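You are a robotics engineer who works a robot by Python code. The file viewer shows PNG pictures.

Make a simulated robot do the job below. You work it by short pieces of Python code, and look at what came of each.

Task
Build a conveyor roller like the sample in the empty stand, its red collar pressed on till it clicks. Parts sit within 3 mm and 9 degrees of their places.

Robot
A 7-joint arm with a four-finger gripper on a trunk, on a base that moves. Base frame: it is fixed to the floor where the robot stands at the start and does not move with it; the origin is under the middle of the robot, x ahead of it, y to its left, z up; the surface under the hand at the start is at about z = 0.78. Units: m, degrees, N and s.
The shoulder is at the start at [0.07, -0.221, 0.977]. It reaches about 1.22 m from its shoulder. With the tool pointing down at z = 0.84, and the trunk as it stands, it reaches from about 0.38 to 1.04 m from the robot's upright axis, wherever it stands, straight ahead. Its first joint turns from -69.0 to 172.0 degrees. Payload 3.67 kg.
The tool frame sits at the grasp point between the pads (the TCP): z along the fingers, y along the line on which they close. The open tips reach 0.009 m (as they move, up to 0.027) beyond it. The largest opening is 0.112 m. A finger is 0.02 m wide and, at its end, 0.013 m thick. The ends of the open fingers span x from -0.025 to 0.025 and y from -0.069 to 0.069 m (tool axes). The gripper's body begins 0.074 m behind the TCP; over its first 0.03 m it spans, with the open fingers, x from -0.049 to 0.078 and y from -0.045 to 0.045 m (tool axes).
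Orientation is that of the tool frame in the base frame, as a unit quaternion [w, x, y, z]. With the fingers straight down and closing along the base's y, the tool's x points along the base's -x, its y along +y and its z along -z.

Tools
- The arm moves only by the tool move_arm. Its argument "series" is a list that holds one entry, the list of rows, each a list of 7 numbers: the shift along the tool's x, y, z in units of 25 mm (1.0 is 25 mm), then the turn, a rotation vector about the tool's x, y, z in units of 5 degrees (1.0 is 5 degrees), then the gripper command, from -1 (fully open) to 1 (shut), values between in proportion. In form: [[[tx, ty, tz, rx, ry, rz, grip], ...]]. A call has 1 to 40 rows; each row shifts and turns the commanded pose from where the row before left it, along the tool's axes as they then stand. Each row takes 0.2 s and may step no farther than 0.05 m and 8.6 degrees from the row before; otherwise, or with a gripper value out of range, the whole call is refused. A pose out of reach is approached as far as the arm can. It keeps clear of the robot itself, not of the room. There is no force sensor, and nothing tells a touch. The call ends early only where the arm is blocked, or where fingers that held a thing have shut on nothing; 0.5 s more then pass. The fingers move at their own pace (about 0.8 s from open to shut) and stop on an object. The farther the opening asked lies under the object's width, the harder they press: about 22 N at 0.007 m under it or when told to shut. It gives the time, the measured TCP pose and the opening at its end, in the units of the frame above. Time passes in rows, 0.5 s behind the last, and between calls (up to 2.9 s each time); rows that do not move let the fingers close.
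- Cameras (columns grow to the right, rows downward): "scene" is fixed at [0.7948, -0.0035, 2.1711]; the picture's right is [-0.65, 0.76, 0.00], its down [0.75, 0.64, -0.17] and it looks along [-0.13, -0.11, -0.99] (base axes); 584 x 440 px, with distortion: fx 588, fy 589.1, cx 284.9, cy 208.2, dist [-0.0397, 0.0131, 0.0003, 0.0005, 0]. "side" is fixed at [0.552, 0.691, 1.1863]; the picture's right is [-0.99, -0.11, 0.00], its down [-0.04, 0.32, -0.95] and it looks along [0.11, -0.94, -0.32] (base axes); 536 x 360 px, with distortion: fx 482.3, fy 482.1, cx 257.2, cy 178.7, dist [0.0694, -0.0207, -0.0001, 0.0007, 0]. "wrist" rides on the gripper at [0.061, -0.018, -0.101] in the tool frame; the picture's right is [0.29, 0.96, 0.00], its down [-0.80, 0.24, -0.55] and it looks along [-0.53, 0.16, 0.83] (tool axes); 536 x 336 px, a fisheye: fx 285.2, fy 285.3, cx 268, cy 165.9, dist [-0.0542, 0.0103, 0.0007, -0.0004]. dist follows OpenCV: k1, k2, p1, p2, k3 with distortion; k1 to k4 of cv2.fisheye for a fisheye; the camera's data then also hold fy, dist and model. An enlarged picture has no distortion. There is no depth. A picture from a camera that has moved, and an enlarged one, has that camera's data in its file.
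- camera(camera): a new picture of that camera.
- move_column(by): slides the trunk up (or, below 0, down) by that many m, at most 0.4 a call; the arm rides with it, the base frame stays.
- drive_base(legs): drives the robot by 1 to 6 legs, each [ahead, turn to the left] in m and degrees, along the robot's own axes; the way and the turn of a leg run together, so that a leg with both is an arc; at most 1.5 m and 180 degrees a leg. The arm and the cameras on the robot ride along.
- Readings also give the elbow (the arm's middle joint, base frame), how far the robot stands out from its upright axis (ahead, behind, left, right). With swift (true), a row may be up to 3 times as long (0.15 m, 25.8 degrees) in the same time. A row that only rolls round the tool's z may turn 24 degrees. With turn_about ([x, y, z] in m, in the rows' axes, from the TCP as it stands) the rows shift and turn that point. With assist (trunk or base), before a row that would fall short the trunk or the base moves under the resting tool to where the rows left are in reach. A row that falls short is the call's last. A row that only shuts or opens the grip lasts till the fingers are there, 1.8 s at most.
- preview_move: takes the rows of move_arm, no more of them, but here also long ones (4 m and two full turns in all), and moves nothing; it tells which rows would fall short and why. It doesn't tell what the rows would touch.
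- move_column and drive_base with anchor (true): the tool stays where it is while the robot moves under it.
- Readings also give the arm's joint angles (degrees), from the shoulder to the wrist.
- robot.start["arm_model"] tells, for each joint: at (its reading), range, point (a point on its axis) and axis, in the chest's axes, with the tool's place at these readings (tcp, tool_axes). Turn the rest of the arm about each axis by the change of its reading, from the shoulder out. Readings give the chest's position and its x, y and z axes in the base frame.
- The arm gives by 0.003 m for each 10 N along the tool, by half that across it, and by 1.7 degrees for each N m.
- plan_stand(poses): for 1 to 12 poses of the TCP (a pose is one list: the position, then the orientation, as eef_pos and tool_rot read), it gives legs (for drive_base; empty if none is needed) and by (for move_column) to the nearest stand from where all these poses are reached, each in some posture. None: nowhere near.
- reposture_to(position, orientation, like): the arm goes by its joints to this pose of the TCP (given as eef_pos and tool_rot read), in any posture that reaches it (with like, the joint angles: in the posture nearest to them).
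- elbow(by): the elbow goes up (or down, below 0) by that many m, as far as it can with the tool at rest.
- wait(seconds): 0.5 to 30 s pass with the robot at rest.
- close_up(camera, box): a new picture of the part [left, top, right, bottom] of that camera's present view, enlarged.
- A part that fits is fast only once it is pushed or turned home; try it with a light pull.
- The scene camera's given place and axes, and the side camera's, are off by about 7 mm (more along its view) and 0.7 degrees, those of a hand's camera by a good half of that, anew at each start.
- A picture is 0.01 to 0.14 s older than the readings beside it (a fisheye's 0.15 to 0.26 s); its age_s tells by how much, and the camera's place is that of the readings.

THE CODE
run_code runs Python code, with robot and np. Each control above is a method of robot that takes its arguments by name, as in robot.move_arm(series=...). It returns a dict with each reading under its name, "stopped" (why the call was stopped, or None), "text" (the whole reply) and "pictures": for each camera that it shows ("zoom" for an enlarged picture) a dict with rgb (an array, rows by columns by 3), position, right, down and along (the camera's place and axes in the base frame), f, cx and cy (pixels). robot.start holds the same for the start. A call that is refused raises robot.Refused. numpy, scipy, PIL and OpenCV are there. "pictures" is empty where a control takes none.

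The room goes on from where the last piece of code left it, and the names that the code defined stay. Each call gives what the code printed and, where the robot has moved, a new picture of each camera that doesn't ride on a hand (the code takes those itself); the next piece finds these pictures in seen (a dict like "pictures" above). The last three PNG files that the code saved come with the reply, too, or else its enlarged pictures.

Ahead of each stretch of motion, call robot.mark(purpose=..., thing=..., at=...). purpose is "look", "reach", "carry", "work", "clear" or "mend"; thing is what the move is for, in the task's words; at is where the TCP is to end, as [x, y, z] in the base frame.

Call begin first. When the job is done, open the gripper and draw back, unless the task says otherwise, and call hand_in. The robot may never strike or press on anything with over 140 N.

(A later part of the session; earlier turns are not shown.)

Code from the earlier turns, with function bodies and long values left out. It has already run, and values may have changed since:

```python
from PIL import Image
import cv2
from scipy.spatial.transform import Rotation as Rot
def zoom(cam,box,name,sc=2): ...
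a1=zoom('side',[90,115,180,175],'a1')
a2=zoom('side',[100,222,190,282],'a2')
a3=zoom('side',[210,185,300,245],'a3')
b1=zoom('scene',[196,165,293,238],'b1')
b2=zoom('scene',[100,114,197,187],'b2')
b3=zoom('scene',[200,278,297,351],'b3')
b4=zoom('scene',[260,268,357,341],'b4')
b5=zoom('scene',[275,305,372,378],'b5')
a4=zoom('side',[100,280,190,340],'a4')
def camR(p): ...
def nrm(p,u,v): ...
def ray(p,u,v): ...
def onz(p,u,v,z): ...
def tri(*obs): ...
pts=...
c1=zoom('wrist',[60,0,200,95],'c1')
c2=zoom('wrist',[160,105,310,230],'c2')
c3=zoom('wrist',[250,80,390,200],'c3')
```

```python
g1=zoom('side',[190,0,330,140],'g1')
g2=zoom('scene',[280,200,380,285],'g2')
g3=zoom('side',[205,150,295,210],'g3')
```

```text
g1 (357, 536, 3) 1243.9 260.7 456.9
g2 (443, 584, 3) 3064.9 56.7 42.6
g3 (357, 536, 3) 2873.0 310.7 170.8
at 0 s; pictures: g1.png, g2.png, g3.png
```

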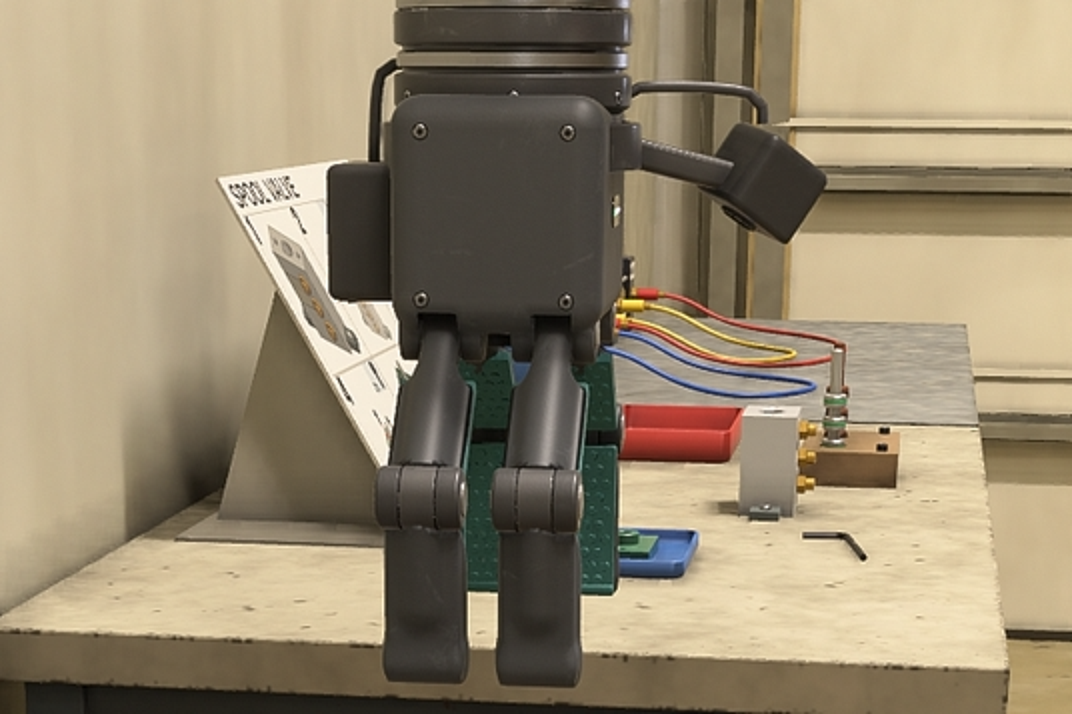

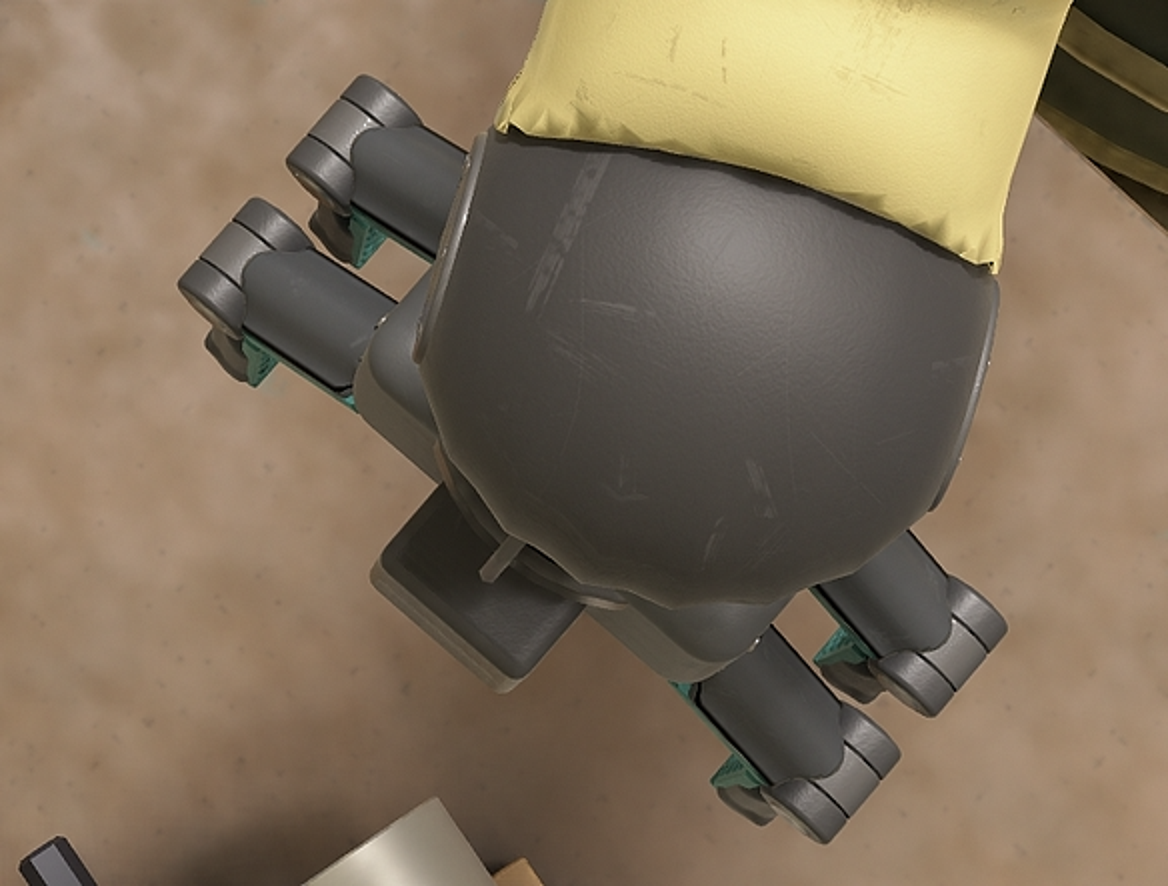

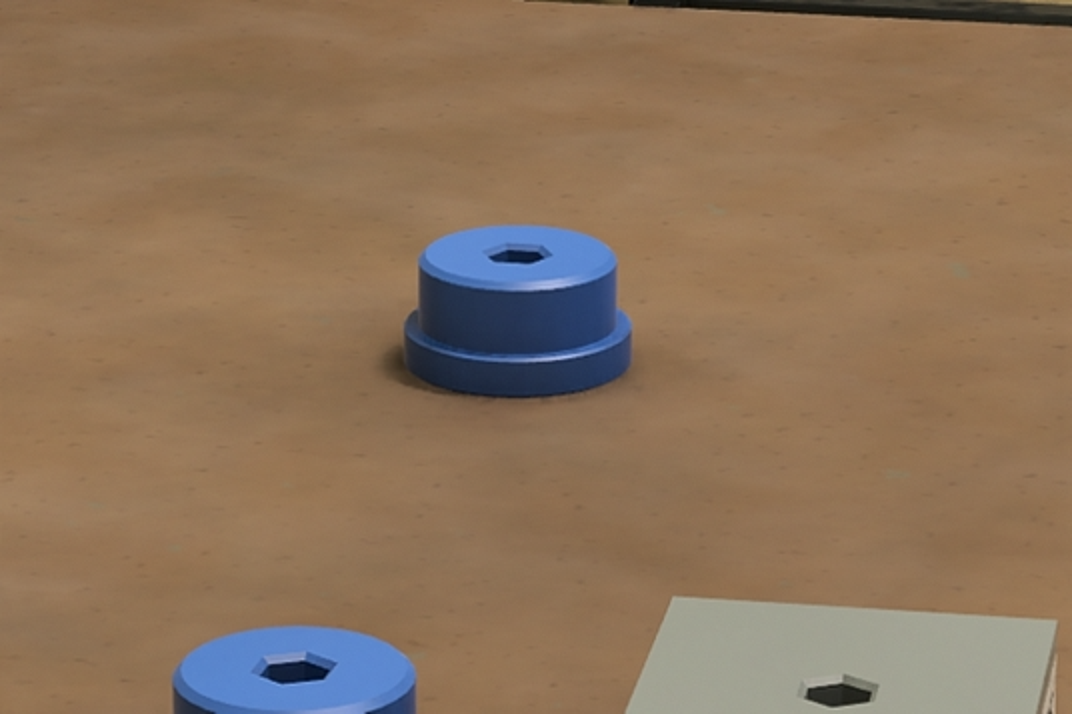

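```python
from scipy.optimize import least_squares
def q2R(q): return Rot.from_quat([q[1],q[2],q[3],q[0]]).as_matrix()
def R2q(R):
    q=Rot.from_matrix(R).as_quat(); return [q[3],q[0],q[1],q[2]]
def rv(v): return Rot.from_rotvec(v).as_matrix()
cur={'p':np.array(robot.start['eef_pos']),'R':q2R(robot.start['tool_rot']),'r':robot.start}
for p in [a1,a2,a3,a4,g1,g3]: p['cam']='side'
for p in [b1,b2,b3,b4,b5,g2]: p['cam']='scene'
for p in [c1,c2,c3]: p['cam']='wrist'
for p in [a1,a2,a3,a4,g1,g3,b1,b2,b3,b4,b5,g2,c1,c2,c3]: p['tp']=cur['p'].copy();p['tR']=cur['R'].copy()
def zoom(cam,box,name,sc=2):
    r=robot.close_up(camera=cam,box=[int(round(b)) for b in box])
    p=r['pictures']['zoom']
    p['sc']=sc;p['cam']=cam;p['tp']=cur['p'].copy();p['tR']=cur['R'].copy()
    if name:
        im=Image.fromarray(p['rgb']); im=im.resize((im.width*sc,im.height*sc),Image.BICUBIC); im.save(name+'.png')
    return p
CAL={'scene':np.zeros(6),'side':np.zeros(6),'wrist':np.zeros(6)}
def campose(p,cal=None):
    c=(cal or CAL)[p['cam']]
    if 'R0' not in p: p['R0']=camR(p)
    R=p['R0']
    return np.array(p['position'])+R@c[:3], R@rv(c[3:])
def ray(p,u,v):
    o,R=campose(p); d=R@nrm(p,u,v); return o,d/np.linalg.norm(d)
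def proj(p,X,cal=None):
    o,R=campose(p,cal); Y=(np.asarray(X)-o)@R; sc=p.get('sc',1)
    return np.stack([(Y[...,0]/Y[...,2]*p['f']+p['cx']+0.5)*sc-0.5,(Y[...,1]/Y[...,2]*p['f']+p['cy']+0.5)*sc-0.5],-1)
pts['st_hole'].append((c1,433,355));pts['st_c1'].append((c1,208,78));pts['st_c2'].append((c1,262,462));pts['st_c3'].append((c1,622,589));pts['st_c4'].append((c1,621,241))
pts['cap1'].append((c1,451,771));pts['st_b'].append((c1,713,445))
pts['sa_c1'].append((c2,208,436));pts['sa_c4'].append((c2,586,543));pts['sa_c3'].append((c2,503,780));pts['sa_b'].append((c2,603,629))
pts['sa_c2']=[(b3,330,407),(c2,156,692)]
pts['sa_b2']=[(b3,418,230),(c2,148,505)]
pts['cap2']=[(b2,570,421),(g3,518,253)]
pts['tube_s']=[(b4,565,177),(c3,133,339),(c2,787,135)]
def BA(verbose=True,extra=None,nex=0,x0ex=None):
    names=list(pts); X0=np.array([tri(*pts[k])[0] for k in names])
    def unpack(x): return {'scene':x[:6],'side':x[6:12],'wrist':x[12:18]},dict(zip(names,x[18:18+3*len(names)].reshape(-1,3))),x[18+3*len(names):]
    def f(x):
        cal,X,ex=unpack(x);r=[]
        for k in names:
            for p,u,v in pts[k]: r+=list((proj(p,X[k],cal)-[u,v])/p.get('sig',1.0))
        for c,s in(('scene',1),('side',1),('wrist',.55)):
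            r+=list(cal[c]/(s*np.array([.004,.004,.006,.007,.007,.007])))
        zs=np.array([X[k][2] for k in names if k[:4] in('st_c','sa_c','st_h')]); r+=list((zs-zs.mean())/.0001)
        c=np.mean([X['sa_c%d'%i] for i in(1,2,3,4)],0); r+=list((X['sa_top']-c)[:2]/.0003)
        r.append((X['cap1'][2]-X['cap2'][2])/.0002)
        if extra: r+=list(extra(cal,X,ex))
        return np.array(r)
    s=least_squares(f,np.r_[CAL['scene'],CAL['side'],CAL['wrist'],X0.ravel(),x0ex if x0ex is not None else []],x_scale=.001,loss='soft_l1',f_scale=2)
    cal,X,ex=unpack(s.x); CAL.update(cal)
    sd=np.sqrt(np.diag(np.linalg.inv(s.jac.T@s.jac)))
    if verbose:
        for c in cal: print(c,cal[c][:3]*1000,np.degrees(cal[c][3:]))
        for i,k in enumerate(names): print(k,X[k],(sd[18+3*i:21+3*i]*1000).round(1),[float(np.linalg.norm(proj(p,X[k])-[u,v]).round(1)) for p,u,v in pts[k]])
        print('ex',ex,'cost',s.cost)
    return X,ex
X,_=BA()
```

```text
scene [ 1.4796  1.3979 -1.9454] [ 0.2033  0.9428 -0.4867]
side [ 0.5589 -3.1334  0.4901] [-0.0535  0.0307 -0.2899]
wrist [-0.2777 -0.5663  1.9396] [ 0.0902 -0.0789  0.1376]
st_hole [ 0.6187 -0.2292  0.8142] [2.3 2.5 3.3] [0.4, 0.4, 0.3]
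st_c1 [ 0.5829 -0.267   0.8141] [2.4 2.6 3.3] [1.0, 0.8, 1.1]
st_c2 [ 0.6518 -0.2698  0.8142] [2.4 2.6 3.3] [0.5, 0.4, 0.4]
st_c3 [ 0.6551 -0.1909  0.8142] [2.3 2.3 3.3] [0.1, 0.9, 1.1]
st_c4 [ 0.5859 -0.1882  0.8142] [2.2 2.3 3.3] [0.4, 0.3, 0.4]
cap1 [ 0.7156 -0.2393  0.8092] [2.4 2.5 3.4] [0.7, 0.3, 1.4]
col [ 0.6995 -0.1647  0.7967] [2.3 2.3 3.4] [0.0, 0.0]
sa_top [ 0.8342 -0.0399  1.0191] [2.4 2.1 2.7] [0.4, 0.3]
sa_c1 [ 0.7983 -0.078   0.8142] [2.4 2.2 3.3] [0.4, 1.0, 1.6]
sa_c4 [0.8014 0.0008 0.8142] [2.3 2.1 3.3] [0.2, 0.3, 0.2]
sa_c3 [ 0.8699 -0.0022  0.8142] [2.5 2.1 3.3] [2.4, 2.8, 1.5]
sa_b [0.8366 0.0114 0.7951] [2.4 2.1 3.4] [1.7, 1.5, 0.7]
st_b [ 0.621  -0.1776  0.7953] [2.2 2.3 3.4] [0.8, 1.2, 1.4]
sh_tip [0.7994 0.1817 0.804 ] [2.3 2.2 3.3] [0.4, 0.2]
tube_e [0.7394 0.166  0.8238] [2.2 2.1 3.3] [0.3, 0.2]
sa_c2 [ 0.8672 -0.0807  0.8142] [2.6 2.2 3.3] [0.2, 0.3]
sa_b2 [ 0.8321 -0.0915  0.7951] [2.5 2.2 3.4] [0.3, 0.3]
cap2 [ 0.7084 -0.4818  0.8093] [2.8 3.4 3.4] [0.1, 0.1]
tube_s [0.6988 0.0136 0.8251] [2.1 2.  3.3] [2.6, 1.2, 1.2]
ex [] cost 25.648122521710548
at 0 s; pictures: none, as the robot has not moved
```

```python
def T(p,t): return p['tp']+p['tR']@np.array(t)
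def extra(cal,X,ex):
    k=ex[0];r=[]
    r+=list((proj(g2,T(g2,[0,0,-k]),cal)-[594.1,457.6])/3)
    r+=list((proj(g1,T(g1,[0,.066,.009]),cal)-[483,684])/3)
    r+=list((proj(g1,T(g1,[0,.069,-k]),cal)-[478,498.5])/3)
    r+=list((proj(g1,T(g1,[.0245,-.056,.009]),cal)-[617,595])/4)
    return r
X,ex=BA(extra=extra,x0ex=[.04]); print(np.round(extra(CAL,X,ex),1))
print(np.linalg.norm(X['st_c1']-X['st_c2']),np.linalg.norm(X['st_c1']-X['st_c4']))
def atxy(p,u,v,xy):
    o,d=ray(p,u,v); t=np.dot(np.array(xy[:2])-o[:2],d[:2])/np.dot(d[:2],d[:2]); return o+t*d
print('table',atxy(a3,953,540,X['st_c4']),atxy(a3,543,510,X['st_c3']),atxy(a2,645,584,X['sa_c4']))
zs=X['sh_tip'][2]
for n,o in dict(end=(b4,214,165),fl0=(b4,288,272),fl1=(b4,305,301),sh=(b5,652,644),tip=(b5,709,734)).items(): print(n,onz(*o,zs),np.linalg.norm(onz(*o,zs)-onz(b4,214,165,zs)))
print('knuckle outer',onz(g2,324,117,1.0447+ex[0]),onz(g2,971,672,1.0447+ex[0]))
```

```text
scene [-0.9858  0.5888 -2.2597] [ 0.1946  0.9146 -0.5282]
side [ 0.2353 -1.3037  2.2795] [-0.0447 -0.0074 -0.3007]
wrist [-2.9499 -1.5741  4.013 ] [ 0.1087 -0.0997  0.0915]
st_hole [ 0.62   -0.2325  0.8111] [0.9 1.3 1.3] [0.3, 0.4, 0.3]
st_c1 [ 0.5841 -0.2705  0.8111] [1.  1.5 1.3] [0.9, 0.8, 1.0]
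st_c2 [ 0.6532 -0.2732  0.8111] [1.  1.5 1.3] [0.5, 0.5, 0.5]
st_c3 [ 0.6564 -0.1941  0.8111] [0.8 1.1 1.3] [0.1, 0.9, 1.2]
st_c4 [ 0.5871 -0.1914  0.8111] [0.8 1.1 1.3] [0.5, 0.3, 0.5]
cap1 [ 0.7171 -0.2425  0.8062] [1.  1.4 1.4] [0.7, 0.3, 1.3]
col [ 0.7009 -0.1678  0.7936] [0.8 1.1 1.4] [0.0, 0.0]
sa_top [ 0.8358 -0.0426  1.0165] [1.  0.8 0.7] [0.6, 0.4]
sa_c1 [ 0.7999 -0.0808  0.8111] [0.9 0.9 1.3] [0.4, 0.9, 1.5]
sa_c4 [ 0.8029 -0.0018  0.8111] [0.9 0.8 1.3] [0.2, 0.3, 0.2]
sa_c3 [ 0.8716 -0.0047  0.8111] [1.2 1.  1.3] [2.5, 2.8, 1.5]
sa_b [0.8382 0.0089 0.792 ] [1.  0.9 1.4] [1.6, 1.5, 0.7]
st_b [ 0.6222 -0.1808  0.7921] [0.8 1.1 1.4] [0.8, 1.2, 1.4]
sh_tip [0.8008 0.1796 0.8009] [1.  1.2 1.4] [0.4, 0.2]
tube_e [0.7406 0.1638 0.8208] [0.8 1.  1.3] [0.2, 0.1]
sa_c2 [ 0.869  -0.0834  0.8111] [1.2 1.  1.3] [0.2, 0.3]
sa_b2 [ 0.8339 -0.0943  0.792 ] [1.1 1.  1.5] [0.3, 0.3]
cap2 [ 0.7101 -0.4858  0.8062] [1.5 2.4 1.4] [0.1, 0.2]
tube_s [0.7    0.011  0.8221] [0.6 0.7 1.5] [2.8, 1.2, 1.2]
ex [0.0399] cost 27.91355220157484
[-0.1 -0.5 -0.6  0.2  0.6  0.1 -0.9  0. ]
0.06916839859208662 0.07907269238993944
table [ 0.5871 -0.1914  0.7815] [ 0.6565 -0.1941  0.7817] [ 0.8031 -0.0017  0.7818]
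end [ 0.7416 -0.0419  0.8009] 0.0
fl0 [ 0.7476 -0.0177  0.8009] 0.024956576462909226
fl1 [ 0.7496 -0.0116  0.8009] 0.03136706832246667
sh [0.7954 0.1608 0.8009] 0.20969895278088121
tip [0.8009 0.1797 0.8009] 0.2293348887612331
knuckle outer [ 0.6205 -0.0815  1.0846] [0.6205 0.0704 1.0846]
at 0 s; pictures: none, as the robot has not moved
```

```python
def hexfit(p,cs,z):
    P=np.array([onz(p,u,v,z) for u,v in cs]);c=P.mean(0);d=P-c
    ang=np.arctan2(d[:,1],d[:,0]);return c,np.degrees(np.angle(np.exp(6j*ang).mean())/6),np.linalg.norm(d,axis=1).mean()
print('socket',hexfit(b1,[(669,253),(700,284),(693,319),(655,329),(624,297),(632,262)],.811))
print('cap1',hexfit(b1,[(309,590),(334,623),(320,657),(280,666),(254,634),(268,597)],.806))
print('cap2',hexfit(b2,[(563,383),(601,392),(608,429),(579,458),(541,448),(532,412)],.806))
d=X['st_c4']-X['st_c1']+X['st_c3']-X['st_c2'];print('stand az',np.degrees(np.arctan2(d[1],d[0])))
# sample heights from near-side rim points
c=X['sa_top'];o,_=campose(a1);e=(o-c)[:2];e/=np.linalg.norm(e)
for n,p,u,v,r in [('collar top',a1,519,222,.012),('collar bot',a1,523,305,.012),('cap top',a1,527,340,.025),('cap bot',a1,530,399,.025),('low cap top',a2,494,217,.025),('low cap bot',a2,496,275,.025)]:
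    print(n,atxy(p,u,v,c[:2]+e*r)[2]-X['st_hole'][2])
AM=robot.start['arm_model'];q0=np.array(AM['at']);AP=np.array(AM['point']);AX=np.array(AM['axis']);AX/=np.linalg.norm(AX,axis=1)[:,None];RG=np.array(AM['range'])
def fk(q,cz=.977,base=(0,0)):
    R=np.eye(3);t=np.zeros(3);P=[]
    for i in range(7):
        P.append(R@AP[i]+t)
        Ri=rv(AX[i]*np.radians(q[i]-q0[i]));t=t+R@(AP[i]-Ri@AP[i]);R=R@Ri
    off=np.array([base[0],base[1],cz])
    return R@np.array(AM['tcp'])+t+off,R@np.array(AM['tool_axes']).T,np.array(P)+off
def ik(p,R,qi,cz=.977,w=1e-4):
    def f(q):
        pp,RR,_=fk(q,cz);return np.r_[(pp-p)*5,Rot.from_matrix(RR.T@R).as_rotvec(),w*(q-qi)]
    s=least_squares(f,np.clip(qi,RG[:,0]+.1,RG[:,1]-.1),bounds=(RG[:,0],RG[:,1]));return s.x,np.linalg.norm(s.fun[:6])
def ori(az,pitch,roll=0):
    "tool z at azimuth az, pitched down by pitch; camera side (+x) up/ahead"
    a,b=np.radians([az,pitch]);h=np.array([np.cos(a),np.sin(a),0]);ez=np.array([0,0,1.])
    z=h*np.cos(b)-ez*np.sin(b);x=h*np.sin(b)+ez*np.cos(b)
    return np.array([x,np.cross(z,x),z]).T@rv([0,0,np.radians(roll)])
def simpath(ws,q,cz,n=8):
    p,R,_=fk(q,cz)
    for name,p1,R1 in ws:
        dr=Rot.from_matrix(R.T@R1).as_rotvec();m=0
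        for t in np.linspace(0,1,n+1)[1:]:
            q,e=ik(p+(np.array(p1)-p)*t,R@rv(dr*t),q,cz);m=max(m,e)
        P=fk(q,cz)[2];print(name,q.round(0),'err',round(m,3),'elbow',P[3].round(2),'wrist',P[5].round(2));p,R=np.array(p1),R1
    return q
S=X['st_hole'].copy()
for cz in(.977,1.2):
    print(cz)
    simpath([('sh grasp',[.771,.068,.819],ori(75,90)),('lift',[.75,.06,.98],ori(75,90)),('over',[.61,-.248,.95],ori(57.7,0)),('in',[.61,-.248,.90],ori(57.7,0))],q0,cz)
```

```text
socket (array([ 0.6201, -0.2323,  0.811 ]), np.float64(26.830229666612333), np.float64(0.007870977399201437))
cap1 (array([ 0.7171, -0.2425,  0.806 ]), np.float64(20.948688359331367), np.float64(0.007909255031029365))
cap2 (array([ 0.7099, -0.4858,  0.806 ]), np.float64(-3.4539207174280677), np.float64(0.00801567555051193))
stand az 87.72314500987676
collar top 0.19716946252153567
collar bot 0.1858445116405989
cap top 0.18429710540639066
cap bot 0.17628577702715809
low cap top 0.01765144036618893
low cap bot 0.00865280418433012
0.977
sh grasp [142. -23.   9.  90.  16. -49. 116.] err 0.0 elbow [ 0.39 -0.01  1.33] wrist [0.77 0.07 1.04]
lift [153. -20.  10.  88.  15. -62. 116.] err 0.0 elbow [ 0.32 -0.03  1.39] wrist [0.75 0.06 1.2 ]
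over [151.  86.  24. 132.  22. -15.  66.] err 0.0 elbow [ 0.12 -0.74  1.  ] wrist [ 0.49 -0.44  0.95]
in [140.  86.  28. 131.  35. -17.  48.] err 0.0 elbow [ 0.13 -0.74  1.  ] wrist [ 0.49 -0.44  0.9 ]
1.2
sh grasp [122. -23.   8.  87.  10. -33. 120.] err 0.0 elbow [ 0.49 -0.01  1.42] wrist [0.77 0.07 1.04]
lift [138. -20.  12.  94.  11. -41. 120.] err 0.0 elbow [ 0.42 -0.03  1.54] wrist [0.75 0.06 1.2 ]
over [ 63.  82.  87. 124.  42. -25.  24.] err 0.0 elbow [ 0.17 -0.73  1.15] wrist [ 0.49 -0.44  0.95]
in [ 59.  79.  85. 121.  43. -28.  19.] err 0.0 elbow [ 0.18 -0.73  1.13] wrist [ 0.49 -0.44  0.9 ]
at 0 s; pictures: none, as the robot has not moved
```

```python
from scipy.ndimage import gaussian_filter1d
cmd={'p':cur['p'].copy(),'R':cur['R'].copy(),'g':-1.0}
def G(w): return float(np.clip(1-2*w/.112,-1,1))
def plan(ws,v=.035,w=7.5,blend=0,ease=2.0,start=None):
    "ws: list of (p,R,g); gives the poses of a smooth path, one per row"
    st=start or cmd
    p,R,g=st['p'],st['R'],st['g'];D=[np.r_[p,Rot.from_matrix(R).as_quat(),g]];dt=.02
    for W in ws:
        p1=np.array(W[0],float);R1=R if W[1] is None else W[1];g1=g if len(W)<3 or W[2] is None else W[2];vv=W[3] if len(W)>3 else v
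        dr=Rot.from_matrix(R.T@R1).as_rotvec()
        n=max(2,int(np.ceil(max(np.linalg.norm(p1-p)/vv,np.degrees(np.linalg.norm(dr))/w)/dt)))
        for t in np.linspace(0,1,n+1)[1:]:
            q=Rot.from_matrix(R@rv(dr*t)).as_quat()
            if q@D[-1][3:7]<0:q=-q
            D.append(np.r_[p+(p1-p)*t,q,g+(g1-g)*t])
        p,R,g=p1,R1,g1
    D=np.array(D);k=int(max(ease,blend)/dt)
    if k>1:
        D=np.vstack([np.repeat(D[:1],k-1,0),D,np.repeat(D[-1:],k-1,0)]);C=np.vstack([np.zeros(8),np.cumsum(D,0)]);D=(C[k:]-C[:-k])/k
    n=max(1,int(np.ceil((len(D)-1)*dt)));idx=np.linspace(0,len(D)-1,n+1)[1:].round().astype(int)
    return [(D[i,:3],Rot.from_quat(D[i,3:7]).as_matrix(),float(np.clip(D[i,7],-1,1))) for i in idx]
def rows_of(poses):
    p,R=cmd['p'],cmd['R'];rows=[]
    for p1,R1,g in poses:
        rows.append([round(float(x),5) for x in np.r_[R.T@(p1-p)/.025,np.degrees(Rot.from_matrix(R.T@R1).as_rotvec())/5,g]]);p,R=p1,R1
    return rows
def upd(r):
    cur.update(p=np.array(r['eef_pos']),R=q2R(r['tool_rot']),r=r)
    print('t',r['t'],'stopped',r['stopped'],'p',cur['p'],'dp mm',((cur['p']-cmd['p'])*1000).round(1),'dR deg',np.degrees(Rot.from_matrix(cur['R']@cmd['R'].T).as_rotvec()).round(2),'open',r['opening'],'q',r['joint angles'],'elbow',r['elbow'],'cz',r['chest position'][2])
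def run(poses,**kw):
    for i in range(0,len(poses),40):
        ps=poses[i:i+40];r=robot.move_arm(series=[rows_of(ps)],**kw)
        cmd.update(p=ps[-1][0].copy(),R=ps[-1][1].copy(),g=ps[-1][2]);upd(r)
        if r['stopped']: print(r['text']);break
    return r
def prev(poses):
    r=robot.preview_move(series=[rows_of(poses)]);print(len(poses),r['text']);return r
def grip(g): return run([(cmd['p'],cmd['R'],g)])
def mark(pu,th,at): robot.mark(purpose=pu,thing=th,at=[round(float(x),4) for x in at])
def full(cam):
    p=dict(robot.start['pictures'][cam]);p.pop('R0',None)
    if cam=='wrist':
        R0=q2R(robot.start['tool_rot']);M=cur['R']@R0.T
        p['position']=cur['p']+M@(p['position']-np.array(robot.start['eef_pos']))
        for k in('right','down','along'):p[k]=M@p[k]
    p['cam']=cam;return p
def pix(cam,Xw):
    p=full(cam);o,R=campose(p);Y=((np.array(Xw)-o)@R).reshape(1,1,3);K=np.array([[p['f'],0,p['cx']],[0,p['fy'],p['cy']],[0,0,1]])
    fn=cv2.fisheye.projectPoints if cam=='wrist' else cv2.projectPoints
    return fn(Y,np.zeros(3),np.zeros(3),K,np.array(p['dist']))[0].ravel()
def look(cam,Xw,name,w=None):
    u,v=pix(cam,Xw);W,H={'scene':(584,440),'side':(536,360),'wrist':(536,336)}[cam]
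    w=w or {'scene':97,'side':90,'wrist':100}[cam];h=w if cam=='wrist' else w*H/W
    l=np.clip(u-w/2,0,W-w);t=np.clip(v-h/2,0,H-h)
    return zoom(cam,[l,t,l+w,t+h],name)
def wrist(name):
    p=robot.camera(camera='wrist')['pictures']['wrist'];Image.fromarray(p['rgb']).resize((1072,672),Image.LANCZOS).save(name+'.png');return p
shE=onz(b4,214,165,.801);shT=onz(b5,709,734,.801);A=(shT-shE)/np.linalg.norm(shT-shE);azS=np.degrees(np.arctan2(A[1],A[0]))
gS=shE+A*.114;gS[2]=.819
P=plan([(gS+[0,0,.10],ori(azS,90),G(.022)),(gS+[0,0,.06],None)],blend=3)
prev(P)
mark('reach','shaft',gS)
r=run(P);print(r['text'])
wrist('w1');d1=look('side',gS+[0,0,.03],'d1',120);d2=look('wrist',[gS[0],gS[1],.81],'d2',170)
```

```text
19 every row is in reach
t 4.3 stopped None p [0.7717 0.0657 0.8806] dp mm [ 0.6 -2.5  1.6] dR deg [0.18 0.14 0.04] open 0.0227 q [143.4, -13.3, 18.2, 88.5, -0.5, -53.0, 127.7] elbow [0.3963, -0.0918, 1.3638] cz 0.9784
t: 4.3
eef_pos: [0.7717, 0.0657, 0.8806]
tool_rot: [-0.002, 0.793, 0.609, 0.0]
opening: 0.0227
joint angles: [143.4, -13.3, 18.2, 88.5, -0.5, -53.0, 127.7]
elbow: [0.3963, -0.0918, 1.3638]
joints allow a turn about the tool's z of: [0.0, -340.0]
trunk travel left (down, up): [-0.425, 0.415]
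robot x, y, heading: [0.0001, 0.0009, -0.0]
stands out: [0.838, 0.28, 0.3, 0.302]
chest position: [-0.0, 0.0014, 0.9784]
chest axes: [[1.0, 0.0, -0.0002], [0.0, 1.0, 0.0001], [0.0002, -0.0001, 1.0]]
at 4 s; pictures: scene, side, w1.png, d1.png, d2.png
```

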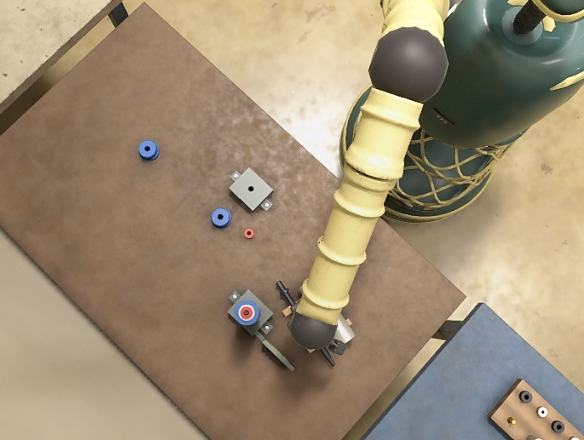

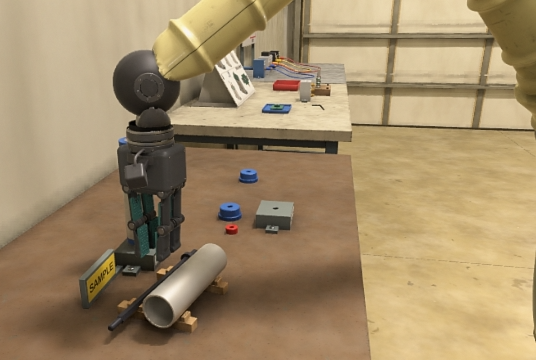

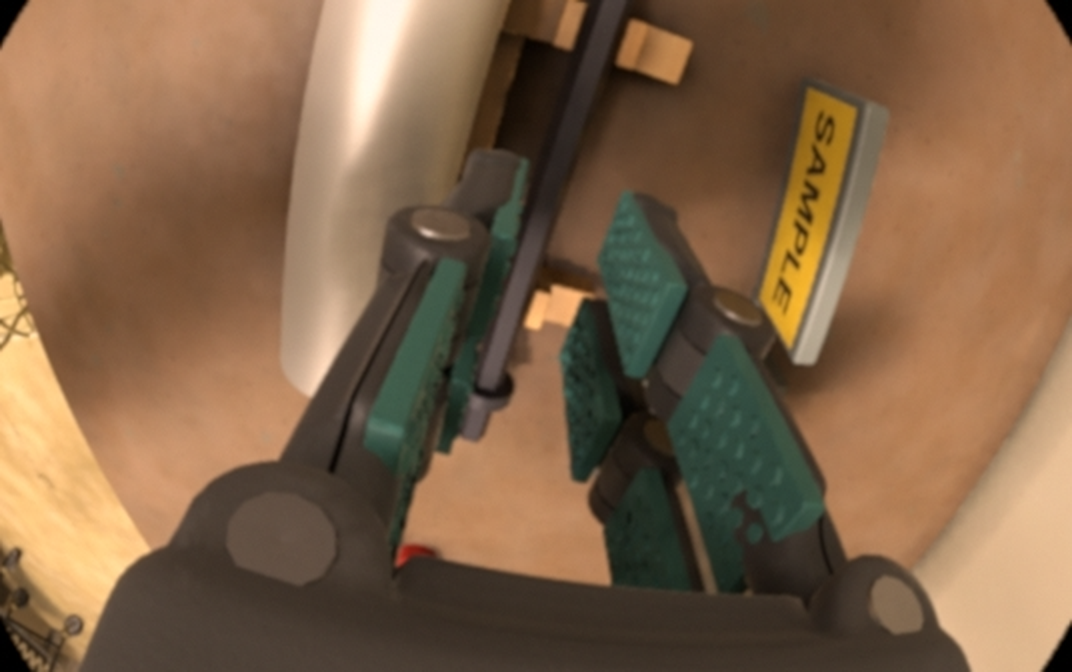

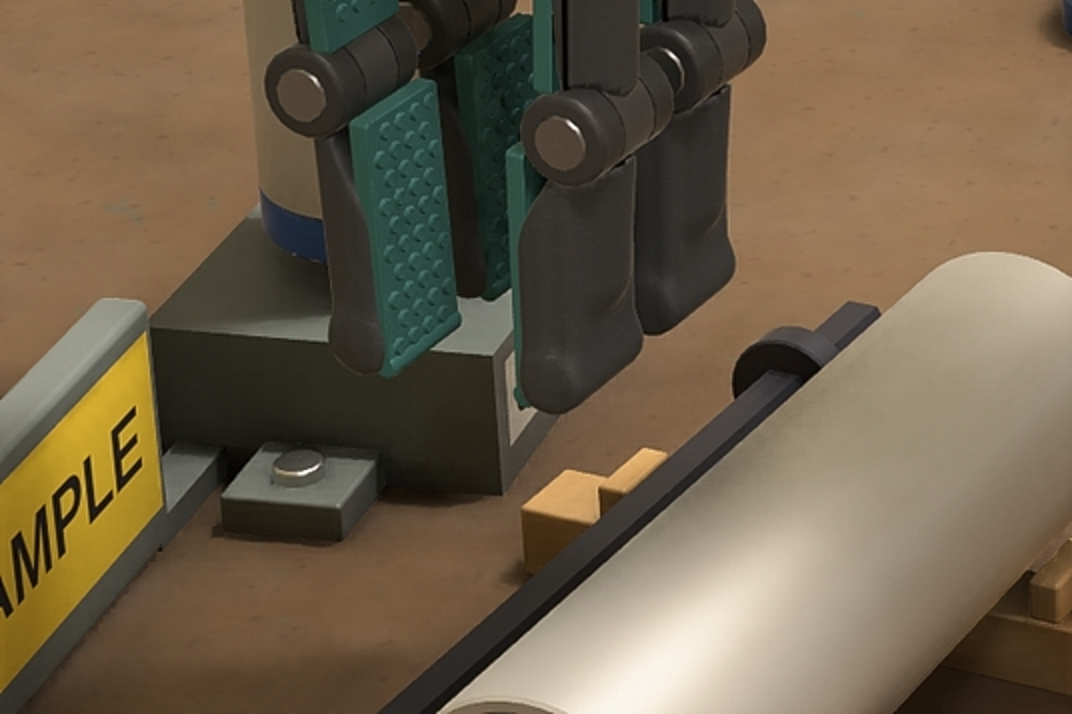

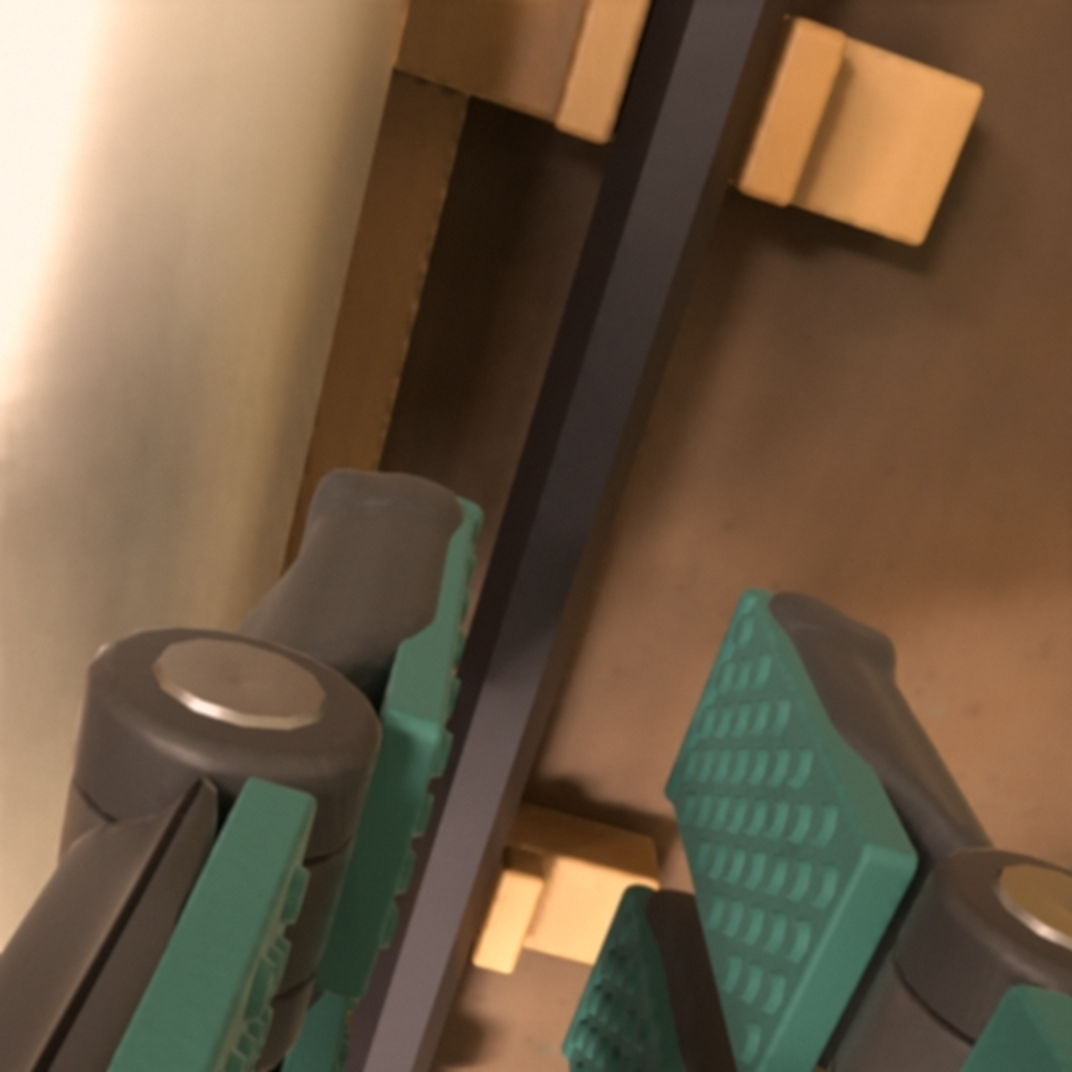

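```python
d3=zoom('wrist',[300,20,450,190],'d3')
d4=zoom('wrist',[180,160,310,290],'d4')
```

```text
at 4 s; pictures: d3.png, d4.png
```

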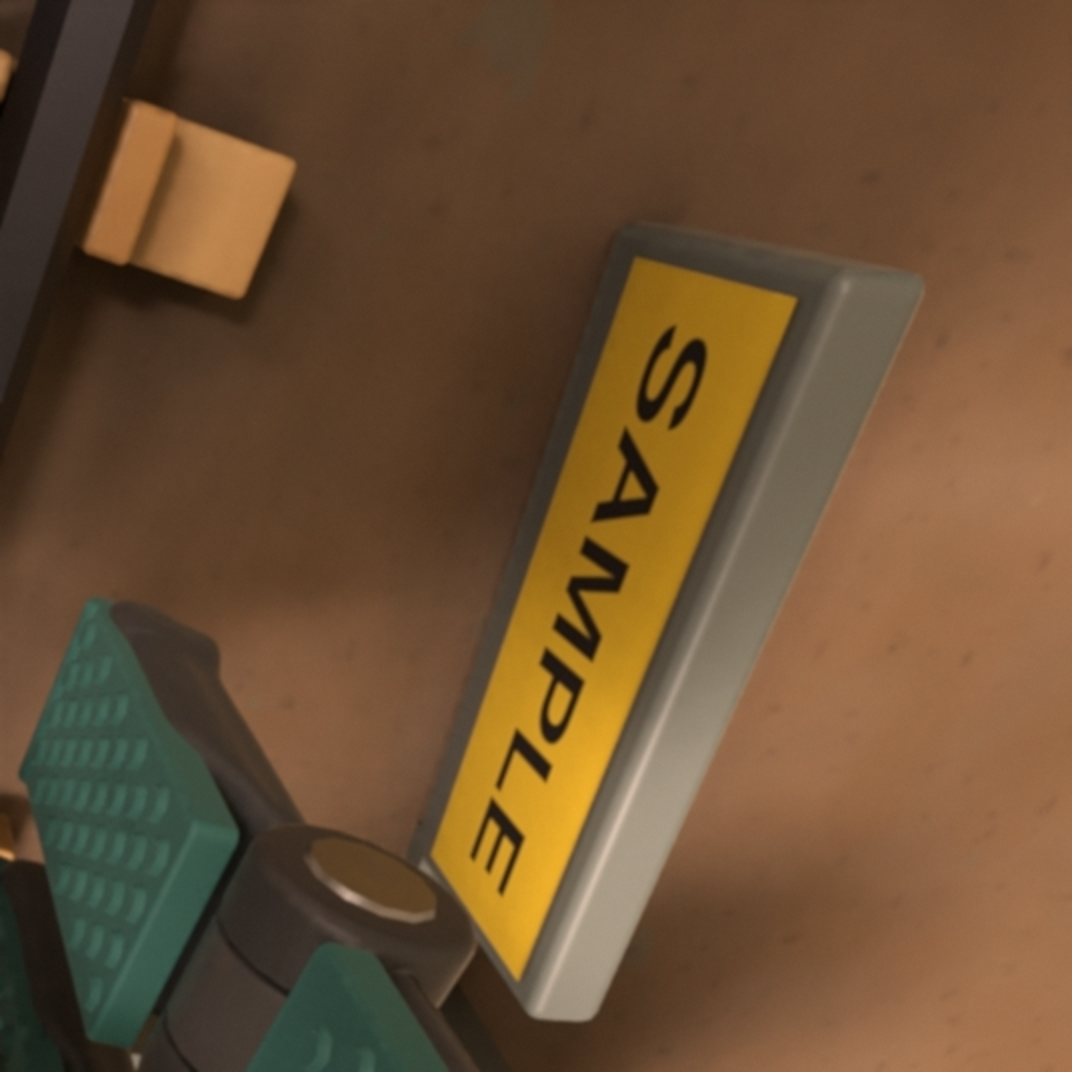

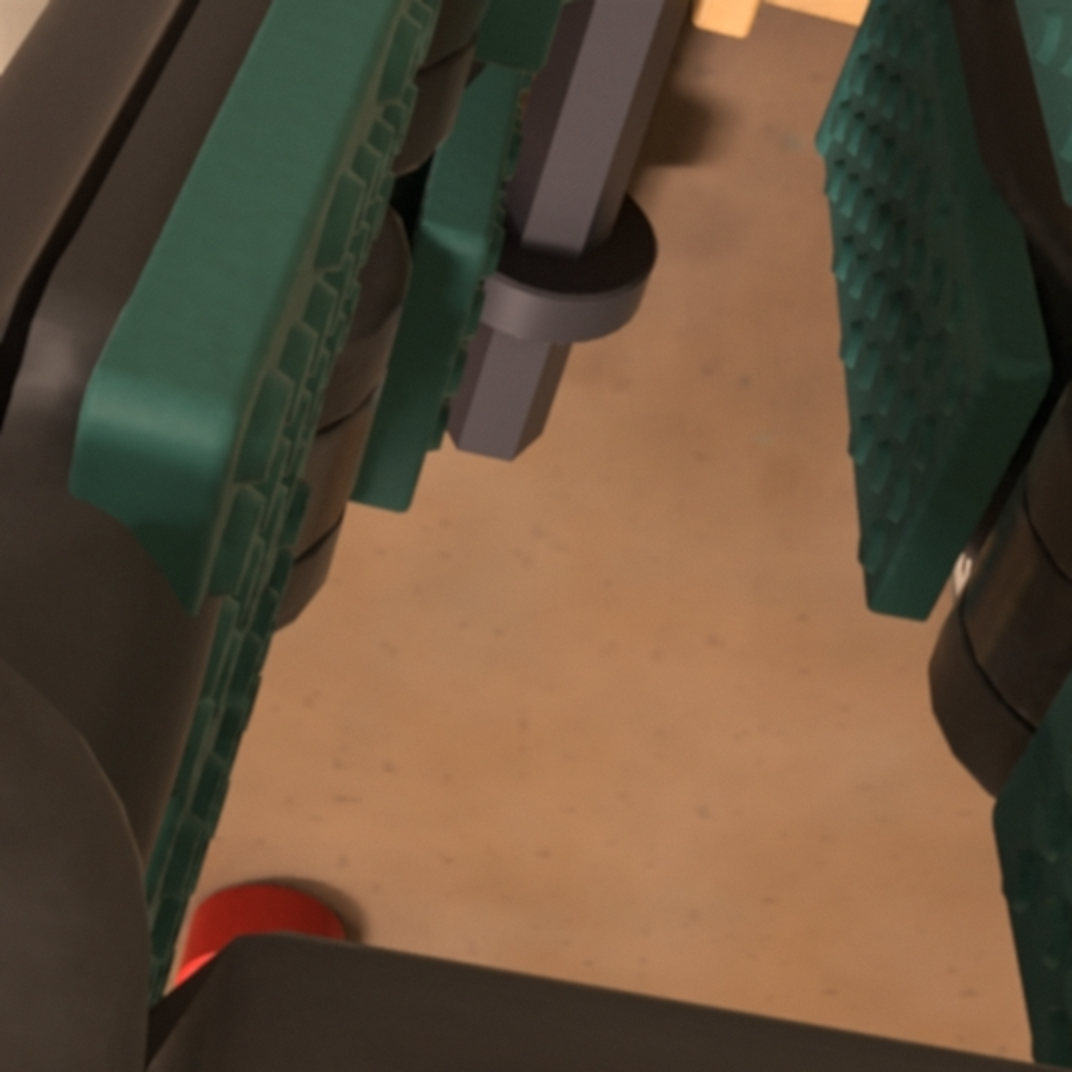

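```python
for p in [a1,a2,a3,a4,g1,g3,b1,b2,b3,b4,b5,g2,c1,c2,c3]: p['st']=0.0
for p in [d1,d2,d3,d4]: p['st']=cur['r']['t']
CMDS={0.0:(np.array(robot.start['eef_pos']),q2R(robot.start['tool_rot'])),cur['r']['t']:(cmd['p'].copy(),cmd['R'].copy())}
_zoom=zoom
def zoom(cam,box,name,sc=2):
    p=_zoom(cam,box,name,sc);p['st']=cur['r']['t'];CMDS[p['st']]=(cmd['p'].copy(),cmd['R'].copy());return p
def toolpose(p,cal=None):
    e=(cal or CAL).get(p.get('st'),np.zeros(6));return p['tp']+e[:3],rv(e[3:])@p['tR']
def campose(p,cal=None):
    cal=cal or CAL;c=cal[p['cam']]
    if 'R0' not in p: p['R0']=camR(p)
    R=p['R0'];o=np.array(p['position'])+R@c[:3];R=R@rv(c[3:])
    if p['cam']=='wrist' and p.get('st') in cal:
        e=cal[p['st']];M=rv(e[3:]);o=p['tp']+e[:3]+M@(o-p['tp']);R=M@R
    return o,R
def T(p,t,cal=None):
    o,R=toolpose(p,cal);return o+np.array(t)@R.T
def intool(p,Xw):
    o,R=toolpose(p);return (np.array(Xw)-o)@R
for p in(d2,d3,d4):p['sig']=2.0
pts['sg1']=[(d3,635,257),(c2,992,798)];pts['sg2']=[(d3,798,297),(c2,1003,902)]
pts['sg3']=[(d3,519,982),(c2,636,808),(a2,165,364)];pts['sg4']=[(d3,431,858),(c2,646,707),(a2,188,598)]
pts['cr1']=[(d2,982,86),(b5,422,580),(c3,454,896),(a4,209,305)];pts['cr2']=[(d2,921,245),(b5,374,512),(c3,398,866),(a4,287,240)]
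STS=[0.0,cur['r']['t']]
def BA(verbose=True,extra=None,x0ex=None):
    names=list(pts); X0=np.array([tri(*pts[k])[0] for k in names]);ks=['scene','side','wrist']+STS;n=6*len(ks)
    def unpack(x): return dict(zip(ks,x[:n].reshape(-1,6))),dict(zip(names,x[n:n+3*len(names)].reshape(-1,3))),x[n+3*len(names):]
    def f(x):
        cal,X,ex=unpack(x);r=[]
        for k in names:
            for p,u,v in pts[k]: r+=list((proj(p,X[k],cal)-[u,v])/p.get('sig',1.0))
        for c,s in(('scene',1),('side',1),('wrist',.55)): r+=list(cal[c]/(s*np.array([.005,.005,.007,.008,.008,.008])))
        for c in STS: r+=list(cal[c]/np.array([.001,.001,.001,.0025,.0025,.0025]))
        zs=np.array([X[k][2] for k in names if k[:4] in('st_c','sa_c','st_h')]); r+=list((zs-zs.mean())/.0001)
        c=np.mean([X['sa_c%d'%i] for i in(1,2,3,4)],0); r+=list((X['sa_top']-c)[:2]/.0003)
        r.append((X['cap1'][2]-X['cap2'][2])/.0002)
        r+=list(extra(cal,X,ex))
        return np.array(r)
    s=least_squares(f,np.r_[np.concatenate([CAL.get(k,np.zeros(6)) for k in ks]),X0.ravel(),x0ex],x_scale=.001,loss='soft_l1',f_scale=2,max_nfev=25)
    cal,X,ex=unpack(s.x); CAL.update(cal)
    for c in cal: print(c,cal[c][:3]*1000,np.degrees(cal[c][3:]))
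    if verbose:
        for i,k in enumerate(names): print(k,X[k],[float(np.linalg.norm(proj(p,X[k])-[u,v]).round(1)) for p,u,v in pts[k]])
    print('ex',ex,'cost',s.cost,np.round(extra(cal,X,ex),1))
    return X,ex
def extra(cal,X,ex):
    k,xp,y1,z1,y0=ex[:5];r=[]
    for p,t,uv,s in [(g2,[0,0,-k],[594.1,457.6],3),(g1,[0,.066,.009],[483,684],3),(g1,[0,y0,-k],[478,498.5],3),(g1,[.0245,-.056,.009],[617,595],4),
        (d1,[xp,-y1,z1],[561,145],1),(d1,[xp,y1,z1],[302,96],1),(d2,[xp,-y1,z1],[241,681],3),(d3,[xp,y1,z1],[373,876],3),(c1,[xp,-y0,-k],[222,897],4),(g1,[xp,y0,-k],[581,500],3)]:
        r+=list((proj(p,T(p,t,cal),cal)-uv)/s)
    return r
X,ex=BA(extra=extra,x0ex=[.04,.026,.023,-.022,.067])
shE=onz(b4,214,165,X['sh_tip'][2]);shT=X['sh_tip']
print('shaft in tool',intool(d2,shE),intool(d2,shT),np.linalg.norm(shE-shT))
print('pad tip',intool(d2,tri((d1,390,375),(d2,746,590))[0]))
```

```text
scene [-1.3804 -0.1583 -6.0857] [ 0.1494  0.9055 -0.4407]
side [-0.5719 -0.717  -0.6082] [-0.0525  0.0179 -0.2593]
wrist [-1.7999 -1.5031  4.4951] [ 0.045  -0.3015  0.0715]
0.0 [ 0.4512  0.1584 -0.2996] [-0.0329  0.0787 -0.0567]
4.3 [-0.5252 -0.1303  0.1524] [0.0579 0.0894 0.023 ]
st_hole [ 0.6204 -0.2331  0.8098] [0.3, 0.6, 0.3]
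st_c1 [ 0.5842 -0.2712  0.8098] [0.8, 0.8, 0.8]
st_c2 [ 0.6536 -0.2741  0.8098] [0.6, 0.6, 0.8]
st_c3 [ 0.657  -0.1946  0.8098] [0.2, 1.2, 1.6]
st_c4 [ 0.5874 -0.1918  0.8098] [1.0, 0.7, 1.1]
cap1 [ 0.7178 -0.2434  0.8049] [0.7, 0.3, 1.2]
col [ 0.7017 -0.1683  0.7922] [0.1, 0.1]
sa_top [ 0.8371 -0.0429  1.0161] [0.8, 0.4]
sa_c1 [ 0.8011 -0.0812  0.8098] [0.3, 0.9, 1.3]
sa_c4 [ 0.8043 -0.0019  0.8098] [0.1, 0.3, 0.2]
sa_c3 [ 0.8732 -0.005   0.8098] [2.9, 2.4, 1.3]
sa_b [0.8398 0.0087 0.7906] [1.3, 1.5, 0.8]
st_b [ 0.6227 -0.1812  0.7908] [0.5, 0.8, 0.9]
sh_tip [0.8024 0.1802 0.7995] [1.2, 0.6]
tube_e [0.7419 0.1643 0.8195] [1.1, 0.6]
sa_c2 [ 0.8705 -0.084   0.8098] [0.3, 0.4]
sa_b2 [ 0.8352 -0.0948  0.7907] [0.4, 0.5]
cap2 [ 0.7105 -0.4875  0.8049] [0.3, 0.4]
tube_s [0.7011 0.0111 0.8211] [3.0, 1.2, 1.3]
sg1 [0.8629 0.1117 0.7897] [0.8, 0.4]
sg2 [0.864  0.1116 0.824 ] [0.3, 0.1]
sg3 [0.8601 0.0239 0.8245] [1.0, 0.4, 0.0]
sg4 [0.8602 0.0238 0.7888] [2.6, 0.5, 0.3]
cr1 [0.817  0.1211 0.7937] [1.3, 1.3, 1.1, 0.7]
cr2 [0.8132 0.106  0.7933] [1.0, 0.7, 0.6, 0.3]
ex [ 0.0413  0.0267  0.0244 -0.0209  0.0675] cost 42.91213552747192 [ 0.3 -0.7 -0.6  0.2  0.7 -1.8 -1.  -0.1  1.  -0.6 -0.6  1.5  0.5  1.4 -0.4  0.6  0.3 -2.4  1.1 -1.6]
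shaft in tool [-0.1116  0.0006  0.0809] [0.1185 0.001  0.0816] 0.23008797090539654
pad tip [0.0256 0.0119 0.0271]
at 4 s; pictures: none, as the robot has not moved
```

```python
tgt=cmd['p']+cmd['R']@[0,.0008,.063]
mark('reach','shaft',tgt)
P=plan([(cmd['p']+cmd['R']@[0,.0008,.03],None,G(.019)),(tgt,None,None,.015)],v=.02)
P+=[(tgt,cmd['R'],1.0)]
r=run(P)
wrist('w1');e1=look('side',tgt,'e1',120)
```

```text
t 6.4 stopped None p [0.7723 0.0673 0.8165] dp mm [ 0.5 -0.7  0.5] dR deg [0.27 0.21 0.04] open 0.0121 q [138.7, -12.4, 19.4, 89.6, -4.8, -47.8, 130.9] elbow [0.432, -0.0982, 1.3339] cz 0.9771
at 6 s; pictures: scene, side, w1.png, e1.png
```

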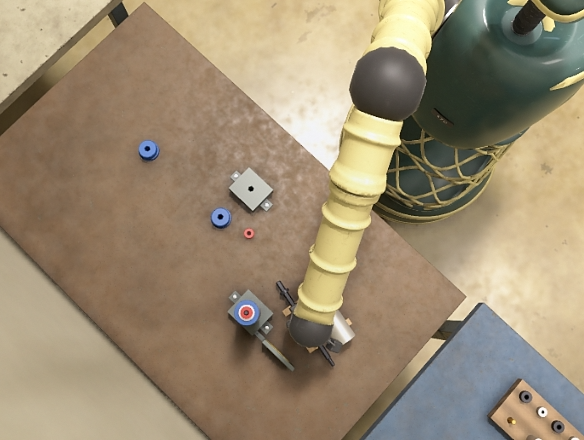

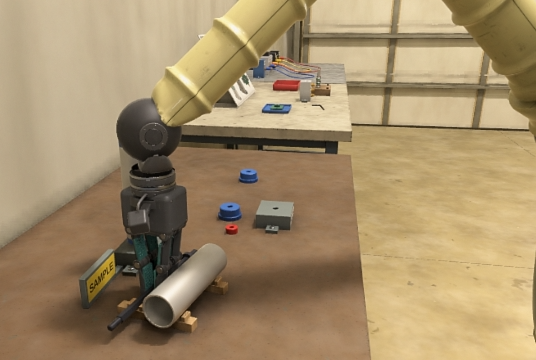

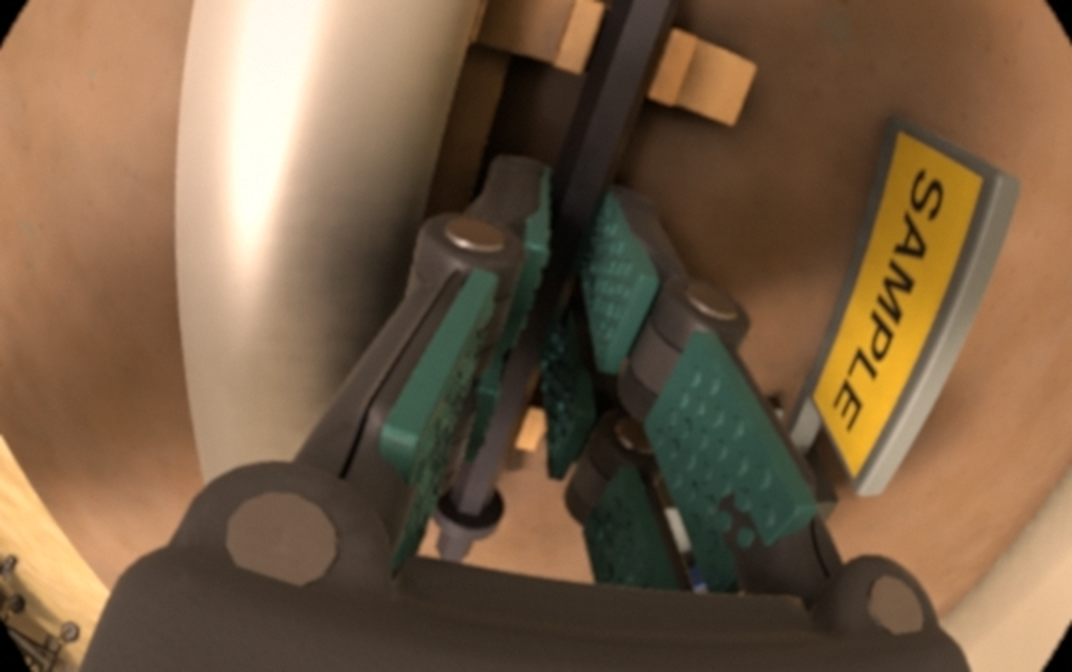

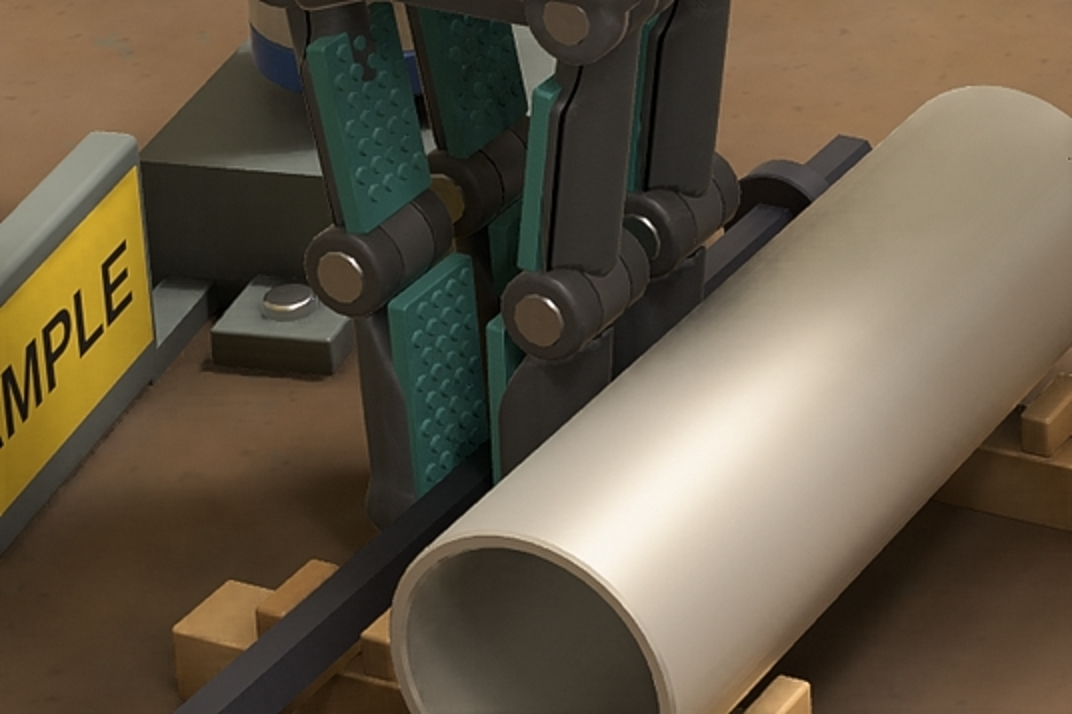

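```python
e2=zoom('wrist',[185,200,285,300],None);e3=zoom('wrist',[255,0,355,100],None)
S=X['st_hole'].copy()
shEt=intool(e1,shE);shTt=intool(e1,shT);print(shEt,shTt)
def slerp(R0,R1,t): return R0@rv(Rot.from_matrix(R0.T@R1).as_rotvec()*t)
Rin=ori(57.5,0)
pin=S+[0,0,.010]-Rin@[shEt[0],0,.017]
R0=cmd['R'].copy()
P=plan([(cmd['p']+[0,0,.075],None,None,.025),([.70,.0,.96],slerp(R0,Rin,.2)),(pin+[0,0,.04],Rin),(pin,None,None,.02)],blend=2.5,w=7)
r=prev(P)
if 'every row is in reach' in r['text']:
    mark('carry','shaft',pin-[0,0,.034])
    r=run(P)
    f1=look('side',S+[0,0,.015],'f1');f2=look('scene',S+[0,0,.11],'f2');f3=look('wrist',S+[0,0,.01],'f3')
```

```text
[-0.1133 -0.0003  0.0166] [ 0.1167 -0.      0.0174]
22 every row is in reach
t 12.1 stopped None p [ 0.6128 -0.2489  0.9341] dp mm [ 1.6 -1.4  0.9] dR deg [-0.05  0.25 -0.13] open 0.0121 q [130.0, 87.2, 43.2, 132.0, 21.1, -14.5, 65.0] elbow [0.1254, -0.7382, 0.9898] cz 0.978
at 12 s; pictures: scene, side, f1.png, f2.png, f3.png
```

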